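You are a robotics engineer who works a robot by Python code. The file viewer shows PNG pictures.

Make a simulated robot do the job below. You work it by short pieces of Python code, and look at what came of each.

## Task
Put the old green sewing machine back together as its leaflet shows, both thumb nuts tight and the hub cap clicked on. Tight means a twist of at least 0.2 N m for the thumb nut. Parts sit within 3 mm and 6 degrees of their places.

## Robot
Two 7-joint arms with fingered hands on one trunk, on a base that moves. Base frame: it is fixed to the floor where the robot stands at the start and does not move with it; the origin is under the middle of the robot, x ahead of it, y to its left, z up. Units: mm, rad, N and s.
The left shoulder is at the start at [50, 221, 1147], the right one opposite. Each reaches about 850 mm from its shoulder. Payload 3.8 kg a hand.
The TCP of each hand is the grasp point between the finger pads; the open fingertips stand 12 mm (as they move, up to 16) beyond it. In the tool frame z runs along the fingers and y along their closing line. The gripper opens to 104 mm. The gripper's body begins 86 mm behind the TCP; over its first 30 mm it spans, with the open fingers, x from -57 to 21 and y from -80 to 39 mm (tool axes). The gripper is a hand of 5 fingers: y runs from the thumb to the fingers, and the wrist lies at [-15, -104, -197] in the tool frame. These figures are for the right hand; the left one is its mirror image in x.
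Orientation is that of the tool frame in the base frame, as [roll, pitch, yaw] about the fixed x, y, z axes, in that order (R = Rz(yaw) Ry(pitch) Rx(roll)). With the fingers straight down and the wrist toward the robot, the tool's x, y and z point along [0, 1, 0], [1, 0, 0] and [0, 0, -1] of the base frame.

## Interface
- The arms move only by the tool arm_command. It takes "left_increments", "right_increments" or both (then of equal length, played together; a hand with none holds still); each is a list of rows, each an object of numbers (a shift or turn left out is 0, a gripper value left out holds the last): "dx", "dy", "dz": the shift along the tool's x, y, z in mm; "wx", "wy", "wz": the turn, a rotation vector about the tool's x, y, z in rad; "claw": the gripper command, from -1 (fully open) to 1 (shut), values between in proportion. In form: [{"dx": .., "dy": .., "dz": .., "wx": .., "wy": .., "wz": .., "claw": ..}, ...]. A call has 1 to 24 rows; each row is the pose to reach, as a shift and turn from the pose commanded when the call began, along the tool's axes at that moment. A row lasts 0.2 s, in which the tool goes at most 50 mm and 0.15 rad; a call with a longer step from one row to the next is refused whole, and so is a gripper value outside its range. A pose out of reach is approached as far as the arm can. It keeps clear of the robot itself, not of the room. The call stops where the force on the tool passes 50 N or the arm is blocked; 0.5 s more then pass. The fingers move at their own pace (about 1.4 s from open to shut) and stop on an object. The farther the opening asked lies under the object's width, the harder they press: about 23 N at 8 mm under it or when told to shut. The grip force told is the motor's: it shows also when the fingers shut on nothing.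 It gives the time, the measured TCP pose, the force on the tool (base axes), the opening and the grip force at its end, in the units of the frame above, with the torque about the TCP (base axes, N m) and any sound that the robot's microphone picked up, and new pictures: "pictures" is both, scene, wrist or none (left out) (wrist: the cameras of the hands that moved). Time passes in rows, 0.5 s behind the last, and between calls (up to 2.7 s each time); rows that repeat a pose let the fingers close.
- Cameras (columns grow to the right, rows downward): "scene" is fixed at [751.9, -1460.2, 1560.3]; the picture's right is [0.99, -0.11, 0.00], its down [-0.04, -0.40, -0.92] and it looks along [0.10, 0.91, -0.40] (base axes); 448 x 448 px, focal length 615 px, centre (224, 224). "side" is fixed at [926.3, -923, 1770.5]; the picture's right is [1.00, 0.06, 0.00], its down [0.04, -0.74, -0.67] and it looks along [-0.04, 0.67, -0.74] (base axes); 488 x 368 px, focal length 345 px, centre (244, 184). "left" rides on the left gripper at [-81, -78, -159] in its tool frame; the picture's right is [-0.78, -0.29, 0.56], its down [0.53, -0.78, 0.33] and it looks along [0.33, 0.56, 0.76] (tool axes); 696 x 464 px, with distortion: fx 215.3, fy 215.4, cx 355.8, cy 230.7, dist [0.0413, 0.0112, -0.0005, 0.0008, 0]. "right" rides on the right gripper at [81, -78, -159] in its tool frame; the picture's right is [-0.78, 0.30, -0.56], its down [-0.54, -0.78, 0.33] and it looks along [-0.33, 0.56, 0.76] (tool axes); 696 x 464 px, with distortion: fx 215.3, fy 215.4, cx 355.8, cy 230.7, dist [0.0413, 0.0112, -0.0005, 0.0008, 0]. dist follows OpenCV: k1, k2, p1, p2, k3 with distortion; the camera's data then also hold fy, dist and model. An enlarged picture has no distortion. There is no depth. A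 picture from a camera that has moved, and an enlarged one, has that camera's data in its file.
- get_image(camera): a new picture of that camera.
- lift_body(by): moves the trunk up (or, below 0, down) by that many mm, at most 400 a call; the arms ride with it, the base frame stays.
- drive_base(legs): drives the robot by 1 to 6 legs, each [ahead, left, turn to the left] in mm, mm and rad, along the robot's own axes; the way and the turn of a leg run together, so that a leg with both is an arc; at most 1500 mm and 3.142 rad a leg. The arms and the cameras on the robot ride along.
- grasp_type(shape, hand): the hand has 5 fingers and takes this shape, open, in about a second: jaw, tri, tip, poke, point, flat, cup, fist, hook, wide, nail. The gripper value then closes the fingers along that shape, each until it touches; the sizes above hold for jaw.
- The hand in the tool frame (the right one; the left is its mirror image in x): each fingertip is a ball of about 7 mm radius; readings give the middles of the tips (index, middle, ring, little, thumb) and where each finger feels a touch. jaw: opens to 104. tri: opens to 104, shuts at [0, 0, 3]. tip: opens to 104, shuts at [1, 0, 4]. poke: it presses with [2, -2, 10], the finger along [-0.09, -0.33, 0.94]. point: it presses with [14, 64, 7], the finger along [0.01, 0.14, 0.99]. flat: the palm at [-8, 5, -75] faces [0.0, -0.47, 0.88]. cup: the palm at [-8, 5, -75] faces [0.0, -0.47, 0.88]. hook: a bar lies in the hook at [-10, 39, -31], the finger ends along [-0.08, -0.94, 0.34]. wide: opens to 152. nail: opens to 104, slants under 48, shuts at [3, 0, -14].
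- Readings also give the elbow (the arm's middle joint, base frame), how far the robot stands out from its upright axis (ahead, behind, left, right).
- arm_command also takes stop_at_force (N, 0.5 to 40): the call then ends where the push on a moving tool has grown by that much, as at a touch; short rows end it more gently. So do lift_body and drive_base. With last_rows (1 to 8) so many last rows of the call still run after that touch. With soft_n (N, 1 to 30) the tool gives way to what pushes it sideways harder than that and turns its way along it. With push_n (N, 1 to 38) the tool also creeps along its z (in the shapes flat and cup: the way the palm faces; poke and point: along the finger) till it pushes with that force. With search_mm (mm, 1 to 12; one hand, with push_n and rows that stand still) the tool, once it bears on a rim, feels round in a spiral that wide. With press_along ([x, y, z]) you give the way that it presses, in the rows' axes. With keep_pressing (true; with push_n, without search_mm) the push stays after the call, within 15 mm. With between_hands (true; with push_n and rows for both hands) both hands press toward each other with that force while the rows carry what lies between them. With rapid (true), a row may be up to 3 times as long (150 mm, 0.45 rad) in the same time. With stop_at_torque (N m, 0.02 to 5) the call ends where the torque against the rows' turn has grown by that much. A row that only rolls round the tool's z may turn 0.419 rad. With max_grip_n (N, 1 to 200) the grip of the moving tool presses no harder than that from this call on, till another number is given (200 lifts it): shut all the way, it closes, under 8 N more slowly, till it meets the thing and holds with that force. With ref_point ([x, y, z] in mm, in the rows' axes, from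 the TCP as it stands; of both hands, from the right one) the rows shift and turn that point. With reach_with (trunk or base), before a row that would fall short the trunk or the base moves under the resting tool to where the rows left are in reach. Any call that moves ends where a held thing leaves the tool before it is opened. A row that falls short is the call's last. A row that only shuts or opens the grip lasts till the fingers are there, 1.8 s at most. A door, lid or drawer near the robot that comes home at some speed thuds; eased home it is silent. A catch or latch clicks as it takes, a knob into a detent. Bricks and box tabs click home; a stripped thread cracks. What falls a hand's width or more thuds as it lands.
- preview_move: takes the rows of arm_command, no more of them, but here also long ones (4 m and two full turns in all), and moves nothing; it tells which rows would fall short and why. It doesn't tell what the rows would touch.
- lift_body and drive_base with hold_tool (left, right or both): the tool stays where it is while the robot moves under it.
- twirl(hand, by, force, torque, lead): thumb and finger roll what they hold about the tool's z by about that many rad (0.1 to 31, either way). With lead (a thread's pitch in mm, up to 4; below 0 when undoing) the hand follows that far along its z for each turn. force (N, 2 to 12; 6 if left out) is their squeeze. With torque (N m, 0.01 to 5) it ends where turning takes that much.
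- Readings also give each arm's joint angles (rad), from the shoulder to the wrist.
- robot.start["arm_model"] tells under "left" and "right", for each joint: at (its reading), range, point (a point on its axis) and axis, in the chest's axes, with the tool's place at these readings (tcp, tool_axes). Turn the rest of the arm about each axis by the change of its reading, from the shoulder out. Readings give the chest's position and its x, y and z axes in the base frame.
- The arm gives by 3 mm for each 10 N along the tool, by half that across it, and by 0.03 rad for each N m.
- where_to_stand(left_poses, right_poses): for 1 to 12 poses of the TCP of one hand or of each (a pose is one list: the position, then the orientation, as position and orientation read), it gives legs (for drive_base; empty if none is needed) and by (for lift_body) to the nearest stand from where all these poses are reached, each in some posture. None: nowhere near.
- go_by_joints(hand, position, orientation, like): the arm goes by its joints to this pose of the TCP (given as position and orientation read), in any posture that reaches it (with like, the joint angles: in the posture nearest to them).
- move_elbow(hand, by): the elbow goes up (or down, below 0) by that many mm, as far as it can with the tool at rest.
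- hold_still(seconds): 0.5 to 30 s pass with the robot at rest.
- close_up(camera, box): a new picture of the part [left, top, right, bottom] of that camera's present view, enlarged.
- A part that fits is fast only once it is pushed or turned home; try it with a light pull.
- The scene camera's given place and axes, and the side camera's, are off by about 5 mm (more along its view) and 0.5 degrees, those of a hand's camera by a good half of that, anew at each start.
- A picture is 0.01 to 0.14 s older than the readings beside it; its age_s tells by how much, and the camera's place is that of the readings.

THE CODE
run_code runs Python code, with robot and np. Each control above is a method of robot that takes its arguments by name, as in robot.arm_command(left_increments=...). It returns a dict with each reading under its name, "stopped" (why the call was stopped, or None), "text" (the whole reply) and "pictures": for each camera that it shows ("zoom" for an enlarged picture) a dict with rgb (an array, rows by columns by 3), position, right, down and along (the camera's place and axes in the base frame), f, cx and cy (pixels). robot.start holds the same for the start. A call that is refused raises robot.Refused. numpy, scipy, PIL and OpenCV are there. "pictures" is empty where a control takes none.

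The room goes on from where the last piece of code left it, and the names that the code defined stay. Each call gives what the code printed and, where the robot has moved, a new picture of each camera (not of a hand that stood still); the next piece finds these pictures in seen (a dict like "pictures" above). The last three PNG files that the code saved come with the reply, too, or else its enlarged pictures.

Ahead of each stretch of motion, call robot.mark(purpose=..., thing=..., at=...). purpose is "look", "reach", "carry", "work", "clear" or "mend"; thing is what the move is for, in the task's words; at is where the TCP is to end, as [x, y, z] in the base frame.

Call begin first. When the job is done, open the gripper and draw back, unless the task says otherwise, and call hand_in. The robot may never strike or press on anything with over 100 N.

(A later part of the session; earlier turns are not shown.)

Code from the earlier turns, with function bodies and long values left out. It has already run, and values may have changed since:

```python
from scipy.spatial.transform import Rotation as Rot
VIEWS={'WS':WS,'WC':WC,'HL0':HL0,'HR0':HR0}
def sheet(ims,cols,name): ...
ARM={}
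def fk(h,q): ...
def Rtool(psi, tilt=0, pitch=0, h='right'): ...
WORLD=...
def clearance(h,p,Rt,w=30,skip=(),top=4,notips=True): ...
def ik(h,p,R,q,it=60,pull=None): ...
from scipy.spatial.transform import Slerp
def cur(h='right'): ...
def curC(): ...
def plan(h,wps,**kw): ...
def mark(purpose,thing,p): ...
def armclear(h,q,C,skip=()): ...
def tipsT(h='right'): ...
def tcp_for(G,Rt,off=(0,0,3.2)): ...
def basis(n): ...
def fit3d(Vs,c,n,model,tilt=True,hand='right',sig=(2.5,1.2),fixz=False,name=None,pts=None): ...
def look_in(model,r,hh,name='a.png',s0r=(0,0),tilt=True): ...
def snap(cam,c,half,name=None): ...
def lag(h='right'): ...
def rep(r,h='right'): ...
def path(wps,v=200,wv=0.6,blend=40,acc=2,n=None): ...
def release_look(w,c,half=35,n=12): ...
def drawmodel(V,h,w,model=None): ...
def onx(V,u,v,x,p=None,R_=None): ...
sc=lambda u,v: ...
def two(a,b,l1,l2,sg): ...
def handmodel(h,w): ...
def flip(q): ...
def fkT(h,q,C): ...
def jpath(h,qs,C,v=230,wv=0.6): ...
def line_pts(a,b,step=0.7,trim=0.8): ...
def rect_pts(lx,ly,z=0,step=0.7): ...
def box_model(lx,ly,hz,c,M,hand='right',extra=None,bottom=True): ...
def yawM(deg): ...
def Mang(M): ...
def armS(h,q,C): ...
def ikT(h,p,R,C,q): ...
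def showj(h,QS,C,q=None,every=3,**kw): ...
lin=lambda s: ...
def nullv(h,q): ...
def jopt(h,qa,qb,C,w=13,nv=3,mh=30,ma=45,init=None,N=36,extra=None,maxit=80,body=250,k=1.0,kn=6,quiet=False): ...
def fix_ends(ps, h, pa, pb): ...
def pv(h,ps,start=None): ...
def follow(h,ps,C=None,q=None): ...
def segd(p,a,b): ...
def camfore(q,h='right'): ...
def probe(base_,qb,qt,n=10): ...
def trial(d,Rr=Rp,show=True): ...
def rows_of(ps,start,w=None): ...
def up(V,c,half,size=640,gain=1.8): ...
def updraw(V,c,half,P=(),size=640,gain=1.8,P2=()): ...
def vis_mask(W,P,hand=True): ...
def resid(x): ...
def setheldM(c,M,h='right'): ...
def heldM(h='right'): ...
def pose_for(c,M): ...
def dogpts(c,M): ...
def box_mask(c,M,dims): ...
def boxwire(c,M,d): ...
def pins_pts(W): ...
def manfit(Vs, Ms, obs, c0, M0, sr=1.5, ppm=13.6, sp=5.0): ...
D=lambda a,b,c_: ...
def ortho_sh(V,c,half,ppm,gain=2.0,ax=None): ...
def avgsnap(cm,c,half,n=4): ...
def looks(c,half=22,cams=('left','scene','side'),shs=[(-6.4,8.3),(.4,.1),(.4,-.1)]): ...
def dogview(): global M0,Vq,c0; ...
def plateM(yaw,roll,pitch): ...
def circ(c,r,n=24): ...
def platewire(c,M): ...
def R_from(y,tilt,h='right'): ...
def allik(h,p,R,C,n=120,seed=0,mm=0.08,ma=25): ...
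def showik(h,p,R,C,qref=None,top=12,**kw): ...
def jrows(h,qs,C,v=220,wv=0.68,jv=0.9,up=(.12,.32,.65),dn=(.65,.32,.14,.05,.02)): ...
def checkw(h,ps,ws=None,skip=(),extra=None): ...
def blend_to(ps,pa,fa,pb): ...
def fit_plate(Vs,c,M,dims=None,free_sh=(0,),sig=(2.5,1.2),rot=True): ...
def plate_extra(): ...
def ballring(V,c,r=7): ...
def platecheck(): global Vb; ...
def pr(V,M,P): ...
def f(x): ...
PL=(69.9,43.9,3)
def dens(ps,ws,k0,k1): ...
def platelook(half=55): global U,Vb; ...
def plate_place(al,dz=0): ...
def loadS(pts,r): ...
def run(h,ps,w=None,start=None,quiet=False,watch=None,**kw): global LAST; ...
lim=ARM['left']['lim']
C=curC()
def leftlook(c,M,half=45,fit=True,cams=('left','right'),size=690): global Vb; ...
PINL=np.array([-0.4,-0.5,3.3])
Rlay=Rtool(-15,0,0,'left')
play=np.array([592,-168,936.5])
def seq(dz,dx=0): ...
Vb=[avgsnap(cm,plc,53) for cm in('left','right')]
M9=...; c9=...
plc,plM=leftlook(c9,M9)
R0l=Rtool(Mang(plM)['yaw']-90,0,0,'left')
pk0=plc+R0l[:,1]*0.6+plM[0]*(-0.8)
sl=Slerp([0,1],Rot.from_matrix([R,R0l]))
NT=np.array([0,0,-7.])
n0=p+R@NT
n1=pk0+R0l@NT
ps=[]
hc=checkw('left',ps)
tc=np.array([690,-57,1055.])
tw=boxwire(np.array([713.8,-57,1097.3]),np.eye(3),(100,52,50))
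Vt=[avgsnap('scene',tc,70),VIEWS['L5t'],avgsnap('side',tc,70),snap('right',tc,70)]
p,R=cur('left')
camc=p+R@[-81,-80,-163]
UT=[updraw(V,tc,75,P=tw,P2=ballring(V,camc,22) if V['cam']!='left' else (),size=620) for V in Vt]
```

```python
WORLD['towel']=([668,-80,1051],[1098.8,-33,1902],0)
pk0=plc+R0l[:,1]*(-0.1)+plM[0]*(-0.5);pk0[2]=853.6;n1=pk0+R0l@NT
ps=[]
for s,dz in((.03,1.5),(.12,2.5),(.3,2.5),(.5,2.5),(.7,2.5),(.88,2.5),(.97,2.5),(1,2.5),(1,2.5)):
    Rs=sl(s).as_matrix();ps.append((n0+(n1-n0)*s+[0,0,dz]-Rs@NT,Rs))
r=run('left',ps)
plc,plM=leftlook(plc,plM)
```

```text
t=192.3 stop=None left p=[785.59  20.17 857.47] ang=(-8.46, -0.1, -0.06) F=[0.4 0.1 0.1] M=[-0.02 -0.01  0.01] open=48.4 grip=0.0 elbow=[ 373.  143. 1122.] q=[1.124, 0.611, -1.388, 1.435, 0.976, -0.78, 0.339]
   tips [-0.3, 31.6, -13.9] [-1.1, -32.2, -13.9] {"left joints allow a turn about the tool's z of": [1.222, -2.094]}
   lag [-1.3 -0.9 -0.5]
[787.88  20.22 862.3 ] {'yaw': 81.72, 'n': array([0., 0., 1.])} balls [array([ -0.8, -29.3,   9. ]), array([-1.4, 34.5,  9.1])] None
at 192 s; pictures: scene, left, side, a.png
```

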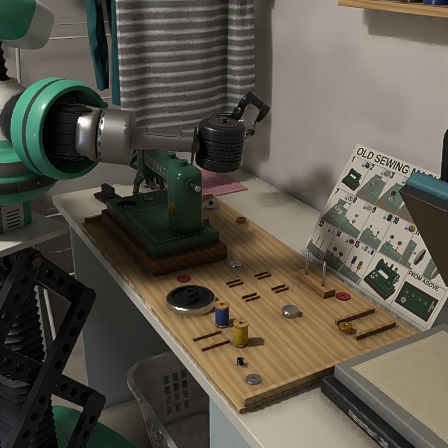

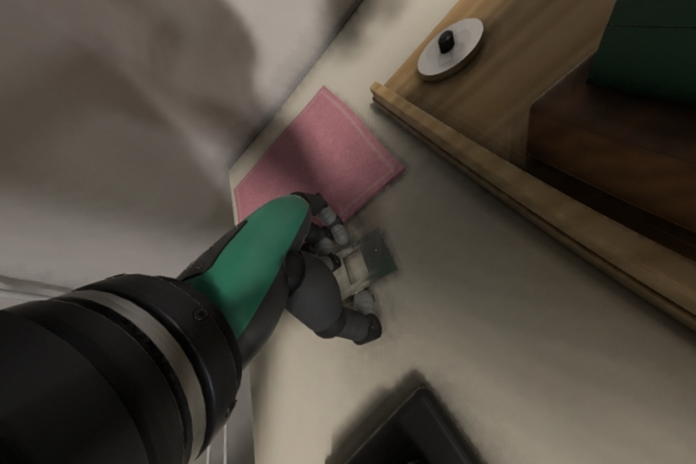

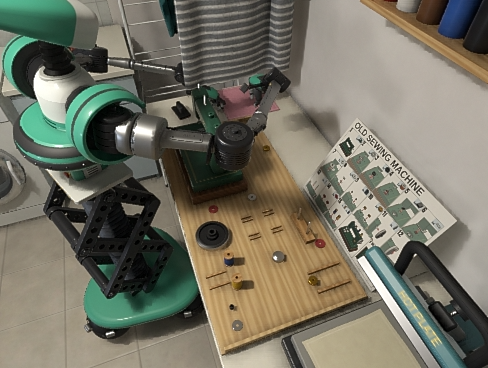

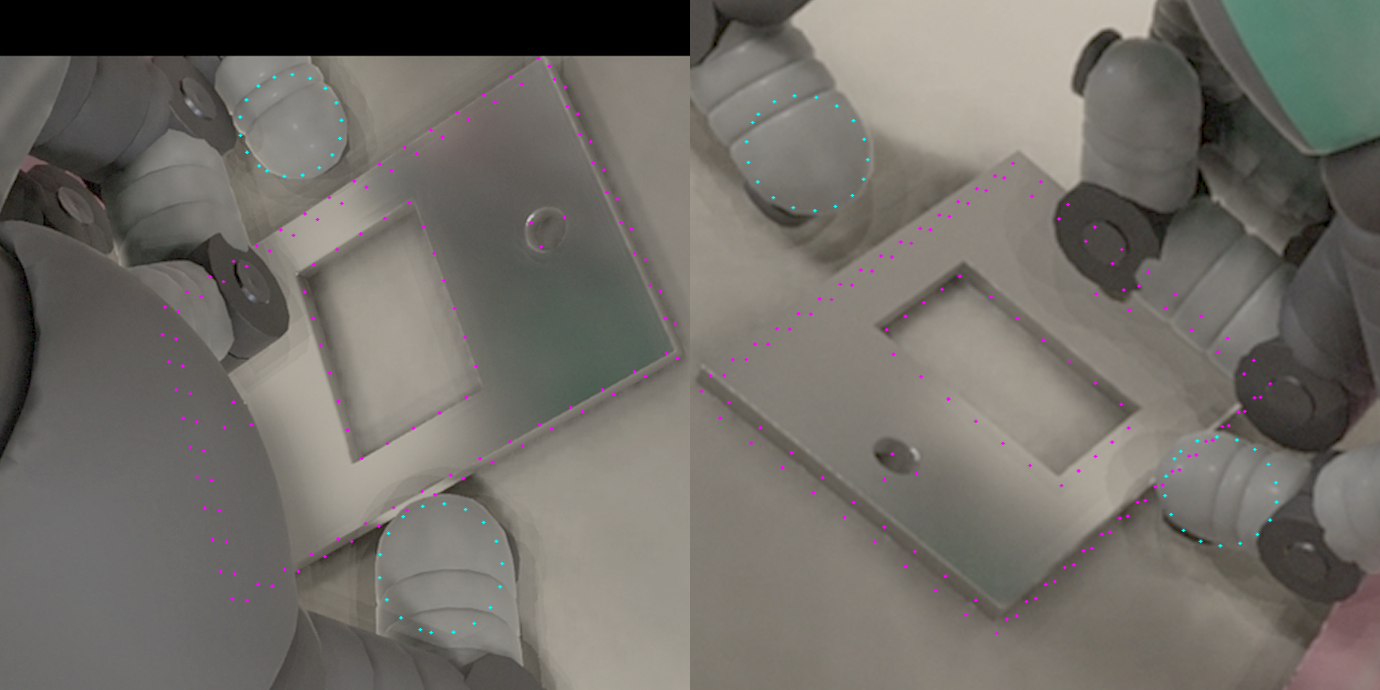

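```python
p,R=cur('left');d=R[:,1]*2.2+plM[0]*0.9
r=run('left',[(p+d*.7,R),(p+d,R),(p+d+[0,0,-1.5],R),(p+d+[0,0,-2.8],R),(p+d+[0,0,-3.6],R),(p+d+[0,0,-4.2],R)],stop_at_force=2.5)
plc,plM=leftlook(plc,plM)
```

```text
t=194.3 stop=stopped in row 6 (left hand): the force on the tool changed by as much as was asked; the commanded pose now lies on the row's line, as far along as the tool got left p=[789.19  22.74 853.92] ang=(-8.46, -0.1, -0.1) F=[ 0.1 -0.5  1.8] M=[-0.01  0.02  0.01] open=48.4 grip=0.1 elbow=[ 376.  144. 1114.] q=[1.122, 0.599, -1.386, 1.41, 0.983, -0.775, 0.326]
   tips [-0.3, 31.6, -13.9] [-1.2, -30.7, -13.9] {'left_touch': [None, None, None, None, [2.9, -26.7, -5.9]], "left joints allow a turn about the tool's z of": [1.222, -2.094], 'stopped in row 6 (left hand)': "the force on the tool changed by as much as was asked; the commanded pose now lies on the row's line, as far along as the tool got"}
   lag [-2.7 -3.   0. ]
[787.75  21.75 862.3 ] {'yaw': 81.69, 'n': array([0., 0., 1.])} balls [array([  0.8, -32.9,   5.5]), array([ 0.1, 29.4,  5.6])] [None, None, None, None, [2.9, -26.7, -5.9]]
at 194 s; pictures: scene, side, a.png
```

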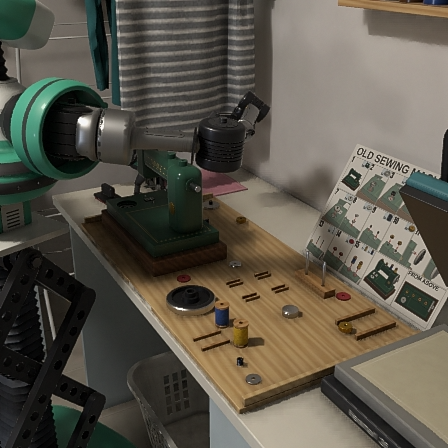

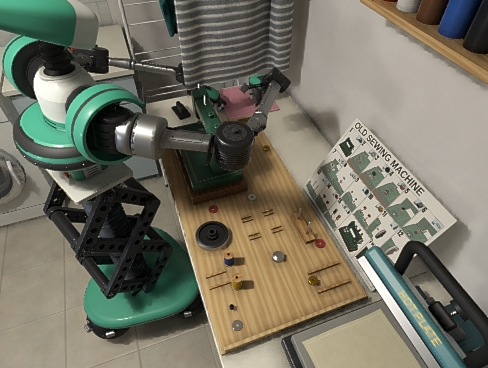

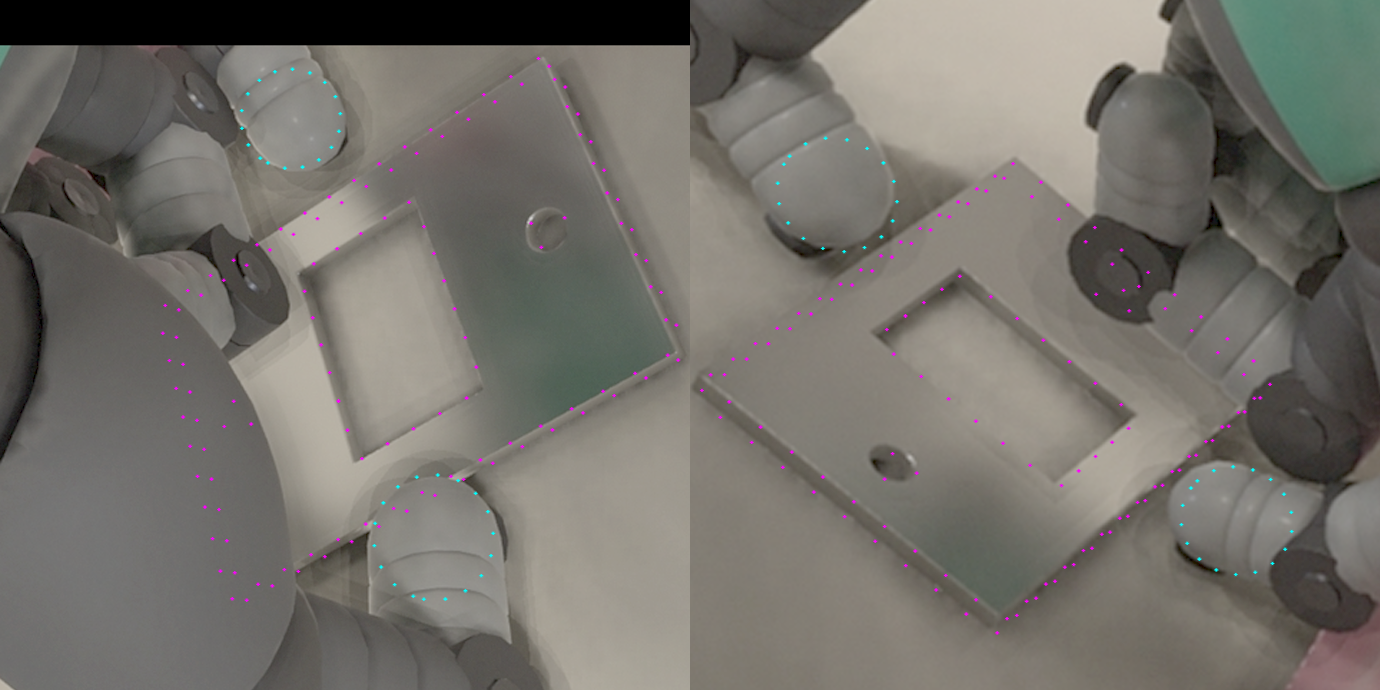

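```python
LAST=robot.arm_command(left_increments=[{'dx':0.}]*3+[{'claw':1.0}],push_n=3,max_grip_n=6);r=LAST;rep(r,'left')
p0,R0=cur('left');mark('carry','needle plate',play)
r=run('left',[(p0+[0,0,z],R0) for z in(2,5,8,9,9)])
p,R=cur('left');cg=plc+[1,0,8];Vb=[avgsnap(cm,cg,53) for cm in('left','right')]
c11,M11,_=fit3d(Vb,cg,plM,None,sig=(4,2.5,1.6,1.1),pts=lambda W:box_model(*PL,cg,plM,hand='left' if W['cam']=='left' else None,extra=plate_extra())(W));print(c11-cg,Mang(M11))
print([((p+R@np.array(t)-c11)@M11.T).round(1) for t in r.get('left_touch',[]) if t is not None],[((t-c11)@M11.T).round(1) for t in tipsT('left')])
sheet([updraw(V,cg,45,P=platewire(c11,M11)[::3],size=690,gain=2)[0] for V in Vb],2,'a.png')
```

```text
t=195.6 stop=None left p=[788.05  22.24 853.6 ] ang=(-8.42, -0.07, -0.01) F=[ 0.4 -0.3  1.7] M=[-0.01  0.    0.02] open=40.0 grip=5.7 elbow=[ 376.  144. 1114.] q=[1.121, 0.599, -1.386, 1.41, 0.981, -0.771, 0.325]
   tips [-0.7, 26.7, -13.9] [-0.9, -27.5, -16.0] {'left_mean force': [-0.04, 0.07, 1.8], 'left_touch': [[-0.8, 22.5, -8.1], None, None, None, [2.1, -22.0, -6.7]], "left joints allow a turn about the tool's z of": [1.222, -2.094]}
   lag [-1.  -1.7 -0.9]
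t=197.1 stop=None left p=[788.49  22.76 860.28] ang=(-8.31, 0.04, -0.06) F=[ 0.4 -0.1 -1.1] M=[-0.04 -0.02 -0.03] open=37.5 grip=6.1 elbow=[ 376.  145. 1121.] q=[1.129, 0.606, -1.379, 1.422, 0.988, -0.787, 0.325]
   tips [-1.4, 26.2, -13.5] [-0.9, -27.5, -16.0] {'left_touch': [[2.8, 22.3, -7.8], None, None, None, [2.0, -22.0, -7.3]], "left joints allow a turn about the tool's z of": [1.222, -2.094]}
   lag [-1.2 -1.5  1.6]
[-0.76416454 -0.96562647 -2.30583413] {'yaw': 81.28, 'n': array([-0.017, -0.104,  0.994])}
[array([  5. , -22.5,  -0.5]), array([ 3.8, 21.8, -0.8])] [array([  1.4, -26.4,   5.6]), array([ 1.8, 27.3,  8.2])]
at 197 s; pictures: scene, left, side, a.png
```

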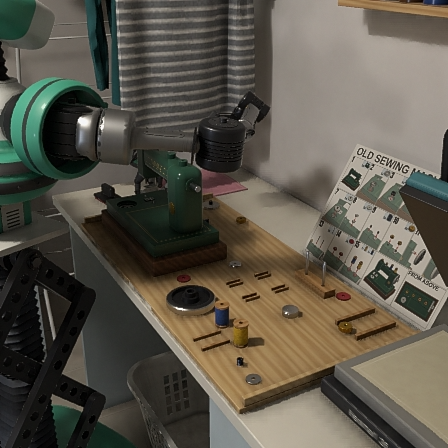

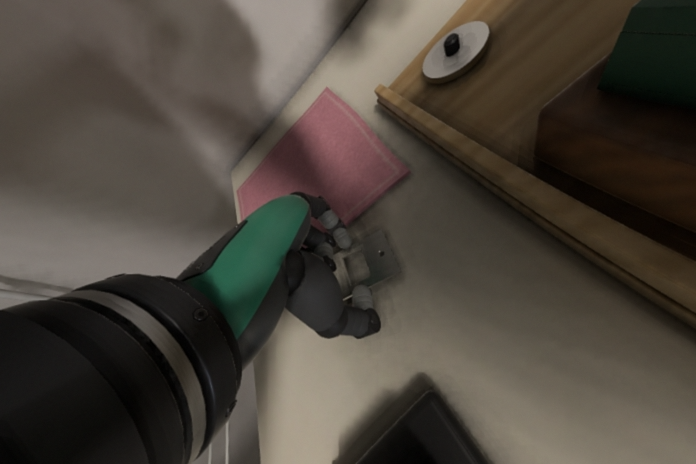

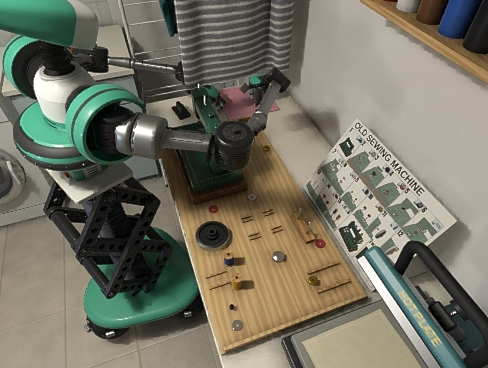

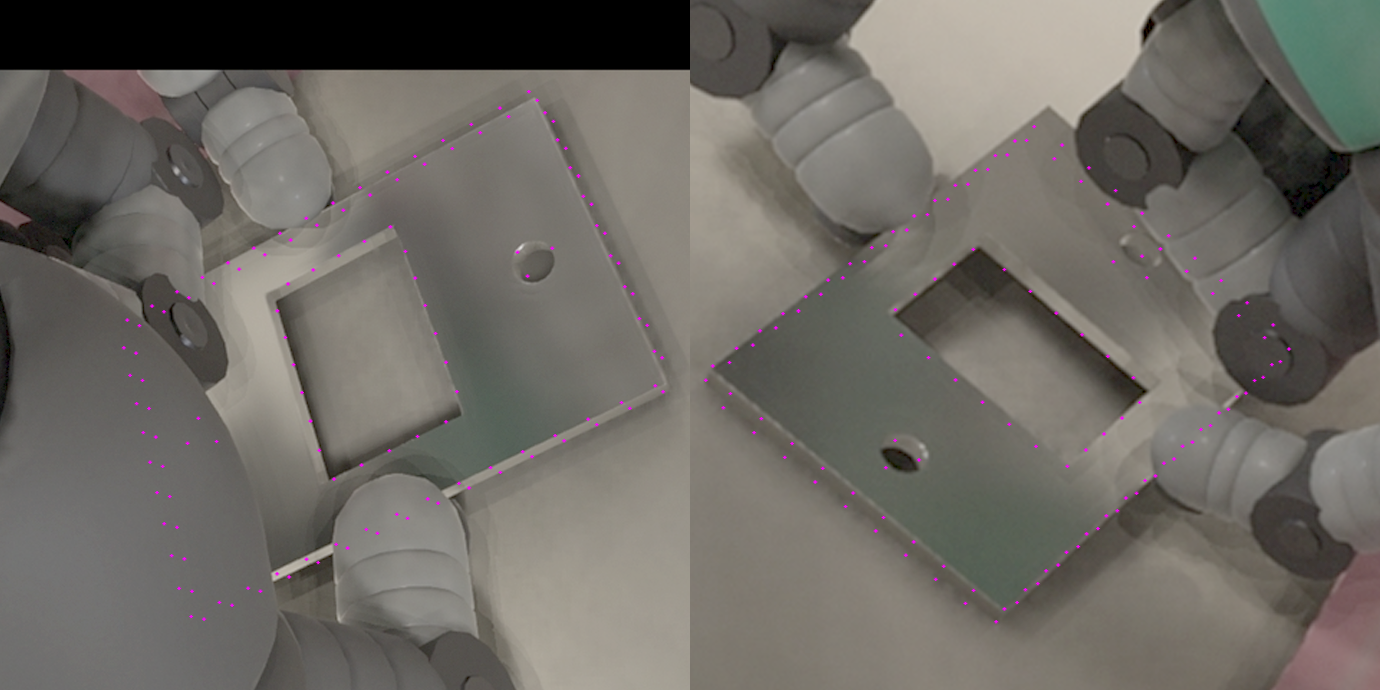

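```python
setheldM(c11,M11,'left');p0,R0=cur('left');ps=[]
for s in(.15,.45,.8,1,1):
    Rs=R0@Rot.from_rotvec([-np.radians(7)*s,0,0]).as_matrix();ps.append((p0+R0@NT+[-3*s,0,10*s]-Rs@NT,Rs))
print([clearance('left',p,R,40,top=1)[0] for p,R in ps])
mark('carry','needle plate',play)
r=run('left',ps)
def heldplate(show=True):
    global Vb
    cg,Mg=heldM('left');p,R=cur('left');Vb=[avgsnap(cm,cg,53) for cm in('left','right')]
    c,M,_=fit3d(Vb,cg,Mg,None,sig=(5,3,1.8,1.1),pts=lambda W:box_model(*PL,cg,Mg,hand='left' if W['cam']=='left' else None,extra=plate_extra())(W))
    print('shift',(c-cg).round(1),'turn',np.degrees(Rot.from_matrix(M@Mg.T).as_rotvec()).round(1),Mang(M),'corner z',[round(float((c+np.array([i*35,j*22,-3])@M)[2]),1) for i in(-1,1) for j in(-1,1)])
    print([((p+R@np.array(t)-c)@M.T).round(1) for t in LAST.get('left_touch',[]) if t is not None],[((t-c)@M.T).round(1) for t in tipsT('left')])
    sheet([updraw(V,cg,45,P=platewire(c,M)[::3],size=690,gain=2)[0] for V in Vb],2,'a.png');return c,M
c12,M12=heldplate()
```

```text
[('cam/towel', 5.7), ('cam/towel', 5.8), ('cam/towel', 6.2), ('cam/towel', 6.6), ('cam/towel', 6.6)]
t=198.3 stop=None left p=[787.77  23.21 872.78] ang=(-8.51, -0.08, 6.85) F=[-0.   0.9 -0.3] M=[-0.   -0.01 -0.01] open=37.5 grip=5.7 elbow=[ 354.  159. 1115.] q=[1.08, 0.682, -1.351, 1.531, 0.88, -0.688, 0.401]
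   tips [-1.4, 26.2, -13.5] [-0.9, -27.5, -16.0] {'left_touch': [[2.8, 22.6, -8.6], None, None, None, [2.1, -22.2, -6.7]], "left joints allow a turn about the tool's z of": [1.571, -2.443]}
   lag [-2.9 -2.5 -1.6]
shift [-0.7  0.4 -0.7] turn [-3.6  2.4 -1.2] {'yaw': 83.25, 'n': array([-0.078, -0.135,  0.988])} corner z [873.1, 870.4, 883.1, 880.4]
[array([  4.4, -23.7,   2.3]), array([ 4. , 21. , -2.2])] [array([  0.9, -26.9,   7.9]), array([ 2.5, 26.9,  7.1])]
at 198 s; pictures: scene, left, side, a.png
```

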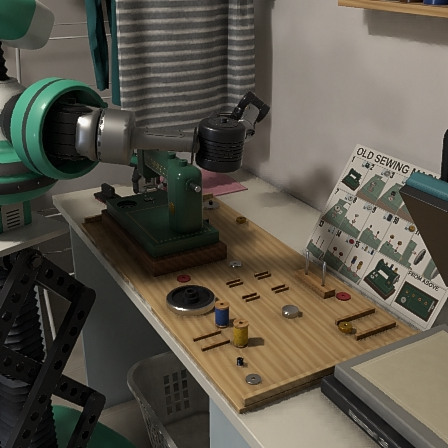

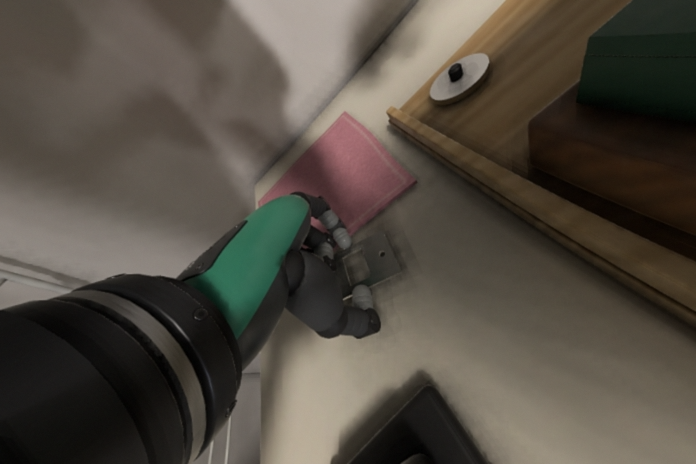

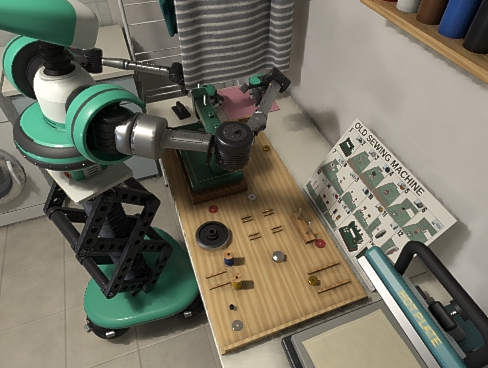

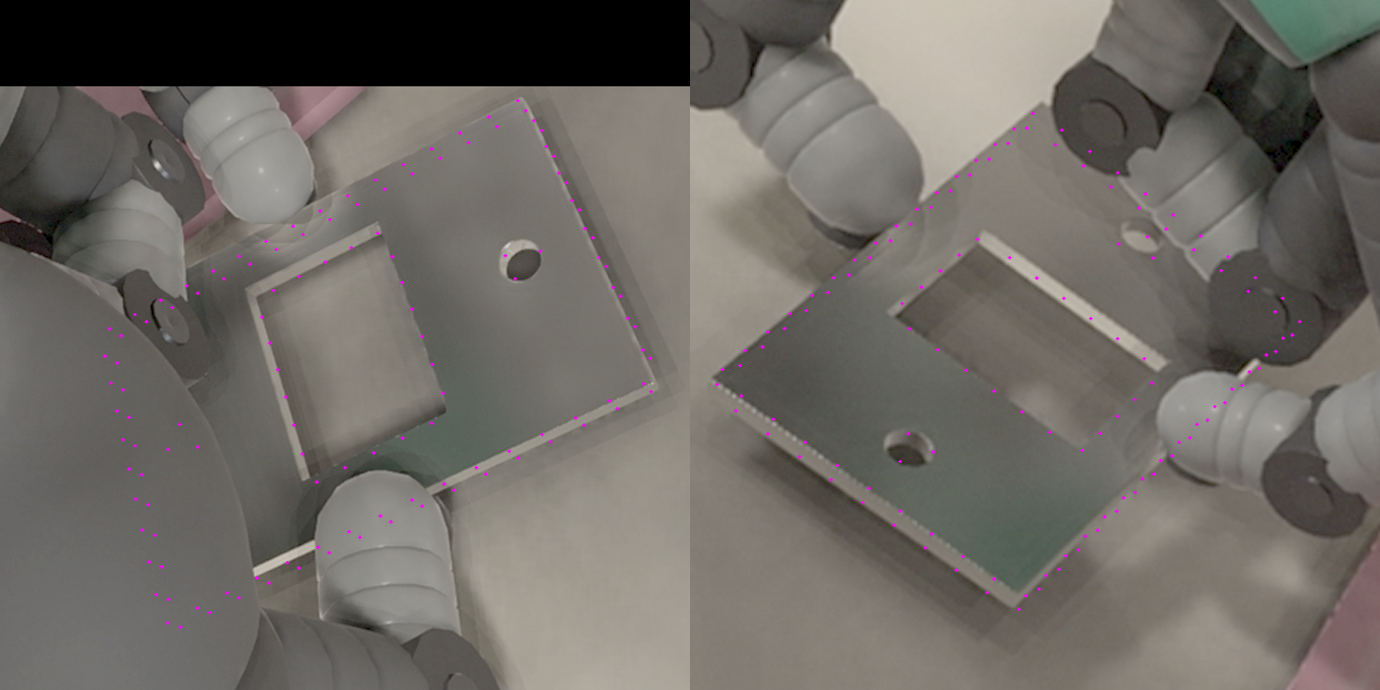

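```python
import inspect
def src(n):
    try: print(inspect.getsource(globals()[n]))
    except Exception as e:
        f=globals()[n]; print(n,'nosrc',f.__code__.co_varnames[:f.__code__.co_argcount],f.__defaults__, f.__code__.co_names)
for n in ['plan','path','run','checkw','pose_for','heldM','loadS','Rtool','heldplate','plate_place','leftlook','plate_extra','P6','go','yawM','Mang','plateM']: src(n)
```

```text
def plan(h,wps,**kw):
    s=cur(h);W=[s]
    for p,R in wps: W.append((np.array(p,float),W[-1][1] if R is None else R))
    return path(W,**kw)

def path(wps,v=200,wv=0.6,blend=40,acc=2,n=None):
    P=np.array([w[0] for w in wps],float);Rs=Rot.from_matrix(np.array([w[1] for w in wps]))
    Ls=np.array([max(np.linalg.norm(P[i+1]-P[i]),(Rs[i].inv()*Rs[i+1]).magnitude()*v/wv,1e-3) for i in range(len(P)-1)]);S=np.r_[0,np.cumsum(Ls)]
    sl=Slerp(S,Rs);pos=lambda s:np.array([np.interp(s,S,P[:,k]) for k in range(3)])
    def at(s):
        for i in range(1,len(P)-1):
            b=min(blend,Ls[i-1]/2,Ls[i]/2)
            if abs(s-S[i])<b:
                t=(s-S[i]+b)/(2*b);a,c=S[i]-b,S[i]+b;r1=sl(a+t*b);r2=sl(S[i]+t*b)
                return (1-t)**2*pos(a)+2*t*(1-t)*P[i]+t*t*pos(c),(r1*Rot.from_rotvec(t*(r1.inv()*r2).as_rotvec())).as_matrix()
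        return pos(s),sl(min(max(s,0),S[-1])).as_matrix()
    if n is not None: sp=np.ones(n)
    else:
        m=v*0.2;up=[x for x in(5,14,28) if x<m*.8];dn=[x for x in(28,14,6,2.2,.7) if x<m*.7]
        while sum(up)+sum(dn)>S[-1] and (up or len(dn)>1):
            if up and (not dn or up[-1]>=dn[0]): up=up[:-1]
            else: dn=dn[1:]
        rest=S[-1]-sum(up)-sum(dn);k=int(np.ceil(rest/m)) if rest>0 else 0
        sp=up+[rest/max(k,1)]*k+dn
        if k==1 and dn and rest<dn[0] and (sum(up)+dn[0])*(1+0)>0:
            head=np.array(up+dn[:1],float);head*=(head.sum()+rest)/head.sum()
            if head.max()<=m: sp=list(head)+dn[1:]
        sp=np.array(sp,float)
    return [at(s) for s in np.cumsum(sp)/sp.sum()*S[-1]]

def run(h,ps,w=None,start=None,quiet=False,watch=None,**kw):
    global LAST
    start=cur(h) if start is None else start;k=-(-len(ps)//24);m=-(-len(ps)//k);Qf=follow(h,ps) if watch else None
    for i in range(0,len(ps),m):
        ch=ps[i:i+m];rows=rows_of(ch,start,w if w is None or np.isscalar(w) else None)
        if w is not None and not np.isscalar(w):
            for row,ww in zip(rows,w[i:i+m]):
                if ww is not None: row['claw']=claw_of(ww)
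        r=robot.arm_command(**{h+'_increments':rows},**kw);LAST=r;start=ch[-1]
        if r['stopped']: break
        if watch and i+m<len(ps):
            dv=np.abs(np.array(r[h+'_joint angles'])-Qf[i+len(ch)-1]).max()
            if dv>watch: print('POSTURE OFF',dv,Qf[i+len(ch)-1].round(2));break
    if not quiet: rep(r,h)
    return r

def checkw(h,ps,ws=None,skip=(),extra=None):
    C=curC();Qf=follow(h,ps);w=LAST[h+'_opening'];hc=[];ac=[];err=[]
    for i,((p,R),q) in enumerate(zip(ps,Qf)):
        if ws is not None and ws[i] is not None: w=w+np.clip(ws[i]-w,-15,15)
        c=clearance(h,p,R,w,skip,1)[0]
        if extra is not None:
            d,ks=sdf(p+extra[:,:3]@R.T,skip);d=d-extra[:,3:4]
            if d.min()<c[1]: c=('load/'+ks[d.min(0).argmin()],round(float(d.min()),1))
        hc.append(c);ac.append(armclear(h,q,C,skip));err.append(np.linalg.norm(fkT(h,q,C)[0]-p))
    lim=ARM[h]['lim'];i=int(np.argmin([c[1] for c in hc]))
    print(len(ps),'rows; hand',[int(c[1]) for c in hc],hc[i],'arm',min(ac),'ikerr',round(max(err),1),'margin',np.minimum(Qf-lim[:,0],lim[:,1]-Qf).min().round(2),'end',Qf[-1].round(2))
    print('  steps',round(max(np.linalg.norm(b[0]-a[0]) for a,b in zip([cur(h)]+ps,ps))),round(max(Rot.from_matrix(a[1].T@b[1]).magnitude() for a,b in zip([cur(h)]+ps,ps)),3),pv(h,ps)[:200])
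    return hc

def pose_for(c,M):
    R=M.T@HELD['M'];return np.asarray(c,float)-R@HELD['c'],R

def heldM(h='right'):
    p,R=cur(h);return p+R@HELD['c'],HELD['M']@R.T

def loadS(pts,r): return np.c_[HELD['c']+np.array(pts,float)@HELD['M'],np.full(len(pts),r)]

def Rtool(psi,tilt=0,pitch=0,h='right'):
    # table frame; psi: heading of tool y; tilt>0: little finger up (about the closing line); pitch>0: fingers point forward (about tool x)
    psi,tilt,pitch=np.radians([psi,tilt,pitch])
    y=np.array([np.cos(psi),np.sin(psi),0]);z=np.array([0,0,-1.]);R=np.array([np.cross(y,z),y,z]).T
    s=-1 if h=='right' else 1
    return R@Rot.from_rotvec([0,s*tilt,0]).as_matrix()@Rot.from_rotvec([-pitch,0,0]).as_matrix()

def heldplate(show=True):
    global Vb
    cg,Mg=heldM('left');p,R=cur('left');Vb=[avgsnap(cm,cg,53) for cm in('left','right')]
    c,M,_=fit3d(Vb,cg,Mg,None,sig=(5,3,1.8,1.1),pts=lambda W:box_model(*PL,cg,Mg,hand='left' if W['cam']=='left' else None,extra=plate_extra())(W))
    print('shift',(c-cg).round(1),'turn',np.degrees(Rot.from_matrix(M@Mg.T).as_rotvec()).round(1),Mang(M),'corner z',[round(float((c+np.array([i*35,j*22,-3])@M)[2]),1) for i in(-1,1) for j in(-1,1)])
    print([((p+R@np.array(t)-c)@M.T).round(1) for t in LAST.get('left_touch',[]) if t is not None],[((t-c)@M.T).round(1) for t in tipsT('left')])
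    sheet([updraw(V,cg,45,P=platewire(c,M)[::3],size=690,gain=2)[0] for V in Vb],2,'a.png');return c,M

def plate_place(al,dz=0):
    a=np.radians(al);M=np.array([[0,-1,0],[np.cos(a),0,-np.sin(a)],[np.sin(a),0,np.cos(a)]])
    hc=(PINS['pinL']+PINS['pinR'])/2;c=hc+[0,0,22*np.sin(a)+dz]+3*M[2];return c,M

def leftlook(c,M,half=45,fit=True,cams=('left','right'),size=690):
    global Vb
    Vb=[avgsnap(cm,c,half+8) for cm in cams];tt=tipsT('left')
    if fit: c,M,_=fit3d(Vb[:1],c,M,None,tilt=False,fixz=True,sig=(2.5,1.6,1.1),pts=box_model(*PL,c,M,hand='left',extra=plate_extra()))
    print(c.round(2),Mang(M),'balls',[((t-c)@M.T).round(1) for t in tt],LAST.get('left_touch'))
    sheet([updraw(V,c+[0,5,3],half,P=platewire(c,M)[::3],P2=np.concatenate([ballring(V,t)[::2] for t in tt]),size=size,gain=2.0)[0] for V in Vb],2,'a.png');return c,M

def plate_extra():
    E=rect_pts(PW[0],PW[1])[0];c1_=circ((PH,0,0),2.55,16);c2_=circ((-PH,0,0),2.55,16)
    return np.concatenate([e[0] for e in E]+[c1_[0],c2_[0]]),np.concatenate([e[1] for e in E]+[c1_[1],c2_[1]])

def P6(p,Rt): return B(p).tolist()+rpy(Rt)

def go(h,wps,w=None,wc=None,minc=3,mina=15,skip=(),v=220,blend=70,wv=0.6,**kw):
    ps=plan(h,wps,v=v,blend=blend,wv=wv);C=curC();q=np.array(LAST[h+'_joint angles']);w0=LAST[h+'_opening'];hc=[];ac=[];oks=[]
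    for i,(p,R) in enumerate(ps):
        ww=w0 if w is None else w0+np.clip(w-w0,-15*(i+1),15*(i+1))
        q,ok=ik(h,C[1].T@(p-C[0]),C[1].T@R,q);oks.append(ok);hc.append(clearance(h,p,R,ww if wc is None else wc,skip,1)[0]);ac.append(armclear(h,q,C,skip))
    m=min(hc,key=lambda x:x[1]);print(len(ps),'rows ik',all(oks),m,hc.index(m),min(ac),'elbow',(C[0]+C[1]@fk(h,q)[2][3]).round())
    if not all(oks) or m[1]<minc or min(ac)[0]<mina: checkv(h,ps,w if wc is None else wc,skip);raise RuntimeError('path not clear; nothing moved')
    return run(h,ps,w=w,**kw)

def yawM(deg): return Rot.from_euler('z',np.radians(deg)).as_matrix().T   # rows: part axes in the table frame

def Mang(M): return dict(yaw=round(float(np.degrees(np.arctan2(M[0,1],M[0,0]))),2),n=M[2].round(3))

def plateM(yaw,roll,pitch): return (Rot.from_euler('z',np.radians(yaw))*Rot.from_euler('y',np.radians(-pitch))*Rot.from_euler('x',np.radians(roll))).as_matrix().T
at 198 s; pictures: none, as the robot has not moved
```

```python
c13,M13=heldplate()
r=robot.get_image(camera='side'); from PIL import Image
Image.fromarray(r['pictures']['side']['rgb']).resize((976,736)).save('b.png')
r=robot.get_image(camera='left'); Image.fromarray(r['pictures']['left']['rgb']).resize((1044,696)).save('c.png')
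print(c13,M13,heldM('left'),cur('left'),curC())
```

```text
shift [-0.8  0.4 -0.7] turn [-3.6  2.5 -1.3] {'yaw': 83.31, 'n': array([-0.079, -0.135,  0.988])} corner z [873.1, 870.4, 883.2, 880.4]
[array([  4.4, -23.7,   2.2]), array([ 4. , 20.9, -2.3])] [array([  0.9, -26.9,   7.9]), array([ 2.5, 26.8,  7. ])]
[785.58667569  21.77258829 879.72171074] [[ 0.11527389  0.98286004  0.14386824]
 [-0.9901947   0.12520316 -0.06195666]
 [-0.07890749 -0.13531559  0.98765546]] (array([786.34036177,  21.37875687, 880.41611313]), array([[ 0.14184098,  0.98445413,  0.10359153],
       [-0.98064185,  0.15401544, -0.12091654],
       [-0.13499149, -0.08443527,  0.98724262]])) (array([787.7660164 ,  23.20580984, 872.7779405 ]), array([[ 0.14813836,  0.98192761,  0.11778451],
       [ 0.98896578, -0.14692658, -0.01895414],
       [-0.00130592,  0.11929269, -0.99285827]])) (array([ 285.76916954, -298.90719587, 1242.        ]), array([[ 9.06124881e-01, -4.19843206e-01,  5.16660669e-02],
       [ 4.19155771e-01,  9.07596646e-01,  2.40160120e-02],
       [-5.69749085e-02, -1.05375918e-04,  9.98375605e-01]]))
at 198 s; pictures: a.png, b.png, c.png
```

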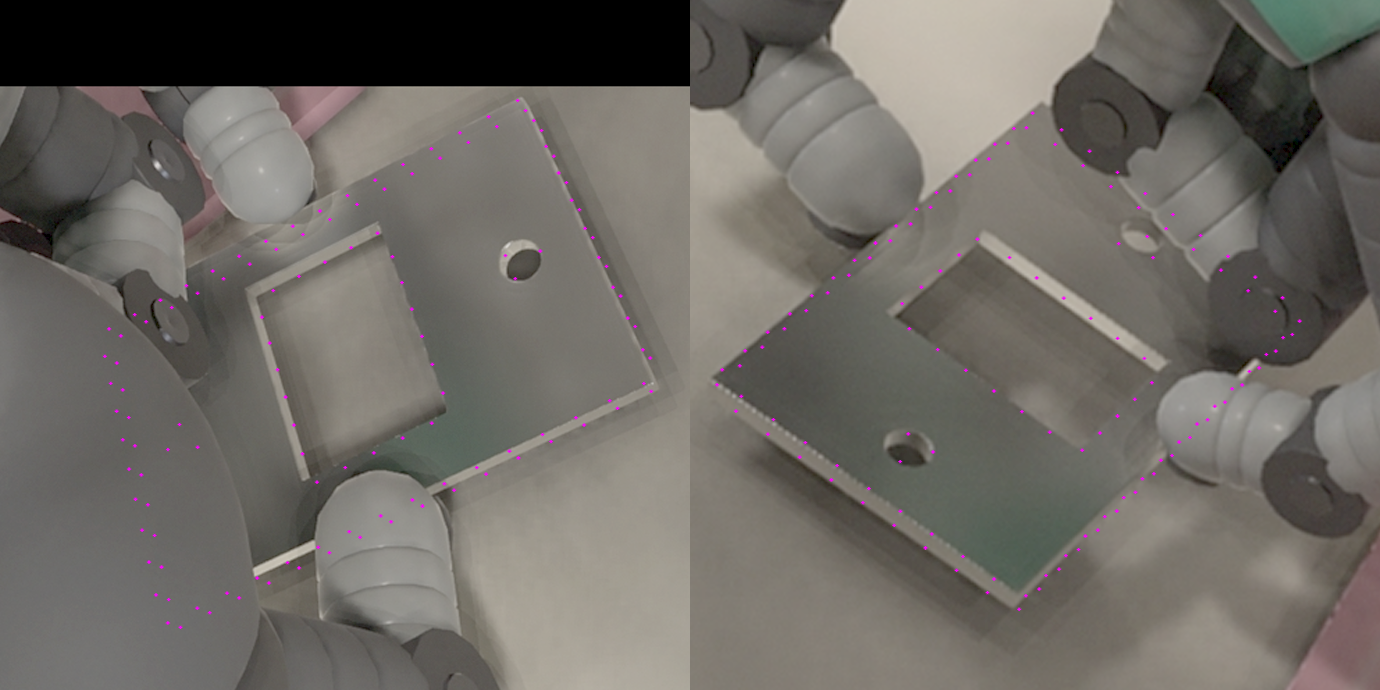

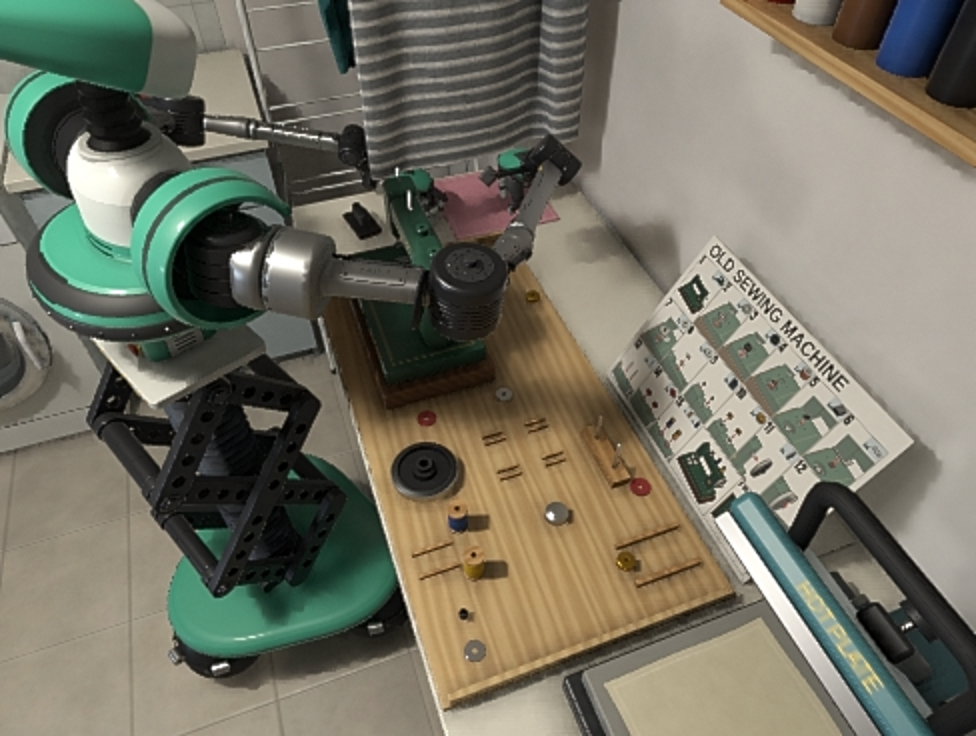

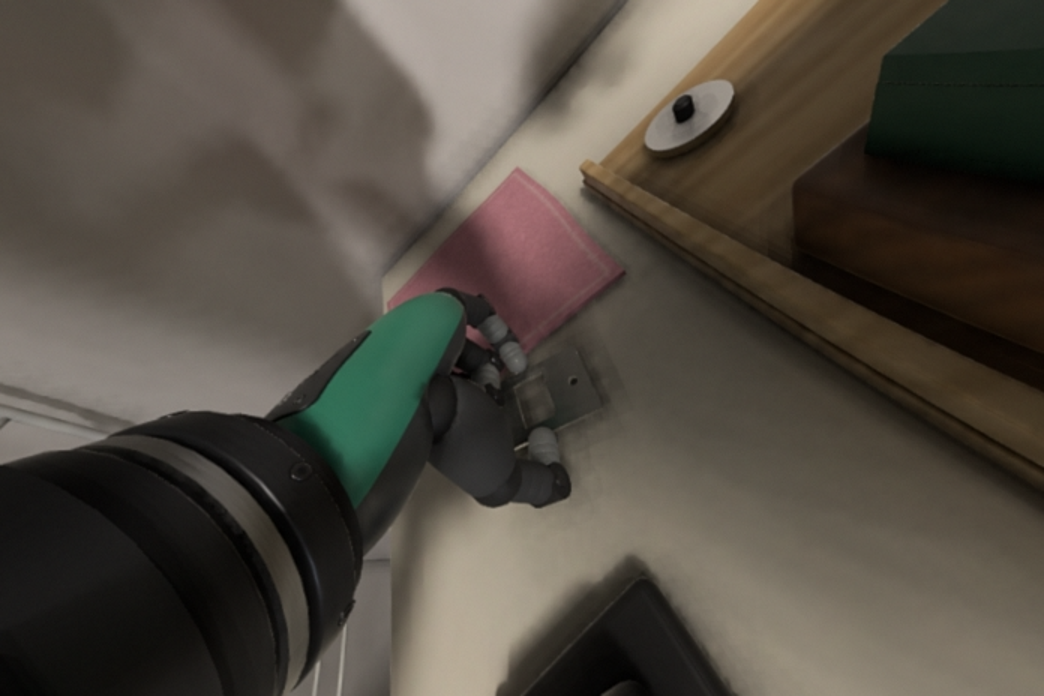

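```python
setheldM(c13,M13,'left')
ex=loadS([[i*35,j*22,-1.5] for i in(-1,0,1) for j in(-1,1)],2)
RL=lambda a,b=0,c=0:Rtool(a,b,c,'left')
for wps in ([([745,18,880],RL(-9,0,9)),([700,5,935],RL(-12,0,8)),([610,-40,945],RL(-16,0,4))],
            [([750,20,878],RL(-9,0,9)),([715,10,925],RL(-12,0,8)),([680,0,940],RL(-14,0,6)),([610,-50,940],RL(-17,0,3))],
            [([755,22,880],RL(-8.5,0,12)),([715,10,925],RL(-10,0,12)),([670,-10,935],RL(-12,0,9)),([605,-55,925],RL(-17,0,3))]):
    ps=plan('left',wps,v=90,blend=40);checkw('left',ps,extra=ex)
for k in['stamp','ledgeL','wood','bed','towel','clothes','rack','board']: print(k,WORLD[k])
```

```text
16 rows; hand [3, 4, 14, 18, 12, 10, 18, 23, 17, 11, 10, 15, 21, 24, 25, 25] ('cam/towel', 3.4) arm (43, 'clothes') ikerr 0.0 margin 0.2 end [ 1.03  1.14 -1.32  2.32  0.82 -0.88  0.58]
  steps 17 0.017 every row is in reach
16 rows; hand [3, 5, 14, 20, 15, 15, 23, 24, 16, 9, 11, 16, 23, 25, 27, 27] ('cam/towel', 3.6) arm (41, 'clothes') ikerr 0.0 margin 0.21 end [ 1.04  1.11 -1.34  2.31  0.82 -0.91  0.58]
  steps 18 0.021 every row is in reach
16 rows; hand [4, 9, 19, 19, 14, 12, 18, 20, 17, 16, 21, 24, 22, 22, 22, 22] ('cam/towel', 4.1) arm (44, 'clothes') ikerr 0.1 margin 0.21 end [ 0.98  1.1  -1.34  2.31  0.75 -0.9   0.6 ]
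  steps 18 0.037 every row is in reach
stamp (array([588.8, -11. , 852.3]), array([658.8, 109. , 912.3]), 0)
ledgeL (array([ 523.8, -117. ,  862.3]), array([ 936.8, -105. ,  886.3]), 0)
wood (array([ 570.8, -485. ,  862.3]), array([ 767.8, -123. ,  918.3]), 2)
bed ([586, -462, 900], [755, -138, 942.7], 0)
towel ([668, -80, 1051], [1098.8, -33, 1902], 0)
clothes (array([ 658.8,   59. , 1132.3]), array([1098.8,  199. , 1902.3]), 0)
rack (array([518.8, 429. ,   2.3]), array([1098.8,  599. , 1402.3]), 0)
board ([521, -955, 850], [942, -105, 872.7], 0)
at 198 s; pictures: scene, side
```

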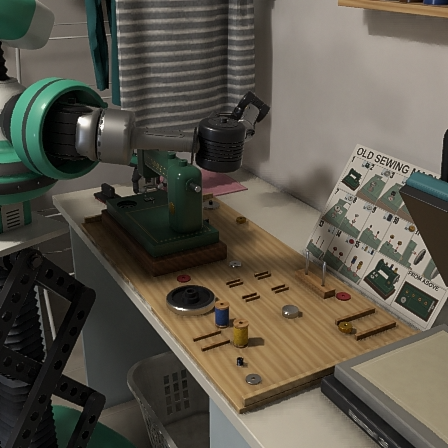

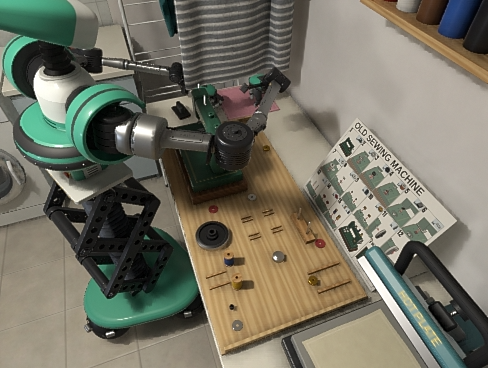

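```python
wps=[([755,22,877],RL(-8.5,0,12)),([712,8,925],RL(-10,0,12)),([665,-15,937],RL(-13,0,9)),([585,-65,922],RL(-18,0,4))]
psA=plan('left',wps,v=90,blend=40);checkw('left',psA,extra=ex)
pe,Re=psA[-1]
for dz in(0,40,80,110): print(dz,clearance('left',pe+[0,0,dz],Re,38),clearance('right',cur('right')[0]+[0,0,dz],cur('right')[1],21)[:2])
Cc=curC()
qe=follow('left',psA)[-1]
for dz in (90,110,130):
    C2=(Cc[0]+[-10,-3,dz*0.93],Cc[1])
    for p,R in(([594.5,-168.5,960],RL(-20)),([594.5,-168.5,937],RL(-20))):
        q,ok=ikT('left',np.array(p,float),R,qe,C2) if False else ik('left',C2[1].T@(np.array(p)-C2[0]),C2[1].T@R,qe)
        print(dz,ok,q.round(2),armclear('left',q,C2,()))
print(ARM['left']['lim'].round(2).T)
```

```text
18 rows; hand [4, 11, 16, 19, 13, 10, 15, 20, 18, 14, 17, 23, 23, 21, 21, 18, 16, 16] ('cam/towel', 4.6) arm (44, 'clothes') ikerr 0.1 margin 0.13 end [ 0.94  1.14 -1.35  2.38  0.68 -0.87  0.64]
  steps 17 0.038 every row is in reach
0 [('index/wood', 45.0), ('tips/wood', 45.0), ('little/stamp', 48.2), ('index/bed', 49.6)] [('cam/pillar', 93.6), ('cam/arm', 97.2)]
40 [('palm/towel', 41.0), ('ring/towel', 41.8), ('middle/towel', 42.9), ('little/towel', 43.6)] [('index/towel', 101.3), ('tips/towel', 106.1)]
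80 [('index/towel', 26.0), ('palm/towel', 40.9), ('ring/towel', 41.5), ('middle/towel', 42.6)] [('index/towel', 101.3), ('tips/towel', 106.1)]
110 [('index/towel', 26.0), ('tips/towel', 37.5), ('palm/towel', 40.9), ('ring/towel', 41.5)] [('index/towel', 101.3), ('tips/towel', 106.1)]
90 True [ 0.89  0.73 -1.44  2.22  0.48 -1.1   0.76] (138, 'towel')
90 True [ 0.86  0.72 -1.47  2.18  0.44 -1.05  0.76] (138, 'towel')
110 True [ 0.86  0.73 -1.46  2.18  0.44 -1.06  0.76] (138, 'towel')
110 True [ 0.83  0.72 -1.48  2.13  0.4  -1.01  0.77] (138, 'towel')
130 True [ 0.84  0.72 -1.48  2.14  0.41 -1.02  0.77] (138, 'towel')
130 True [ 0.8   0.7  -1.5   2.09  0.36 -0.97  0.77] (138, 'towel')
[[-1.15 -0.4  -2.57  0.03 -2.86 -2.01 -3.  ]
 [ 2.97  2.57  2.57  2.51  2.86  2.01  3.  ]]
at 198 s; pictures: scene, side
```

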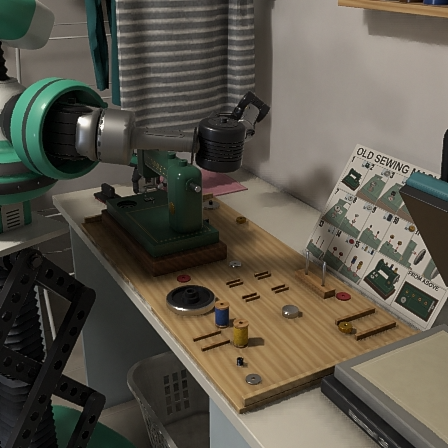

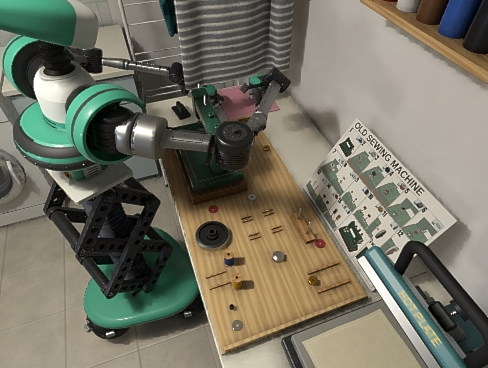

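```python
mark('carry','needle plate',psA[-1][0])
r=run('left',psA)
c14,M14=heldplate()
```

```text
t=202.3 stop=None left p=[583.76 -67.19 919.96] ang=(-17.73, -0.15, 4.19) F=[0.7 0.1 0.4] M=[ 0.03  0.01 -0.01] open=37.5 grip=6.0 elbow=[ 229.  198. 1146.] q=[0.901, 1.141, -1.323, 2.393, 0.653, -0.881, 0.656]
   tips [-1.4, 26.2, -13.5] [-0.9, -27.5, -16.0] {'left_touch': [[2.7, 21.8, -7.2], None, None, None, [2.0, -21.8, -7.0]], "left joints allow a turn about the tool's z of": [3.84, -1.222]}
   lag [-1.2 -1.   0.3]
shift [ 1.5  0.3 -1.7] turn [-0.8  7.5 -0.1] {'yaw': 73.85, 'n': array([-0.078, -0.26 ,  0.962])} corner z [912.9, 912.8, 932.0, 931.9]
[array([  3.9, -21.6,   2.4]), array([ 3.4, 21.9, -0.9])] [array([  1.7, -25.4,   9.9]), array([ 3.2, 28.3,  8.1])]
at 202 s; pictures: scene, left, side, a.png
```

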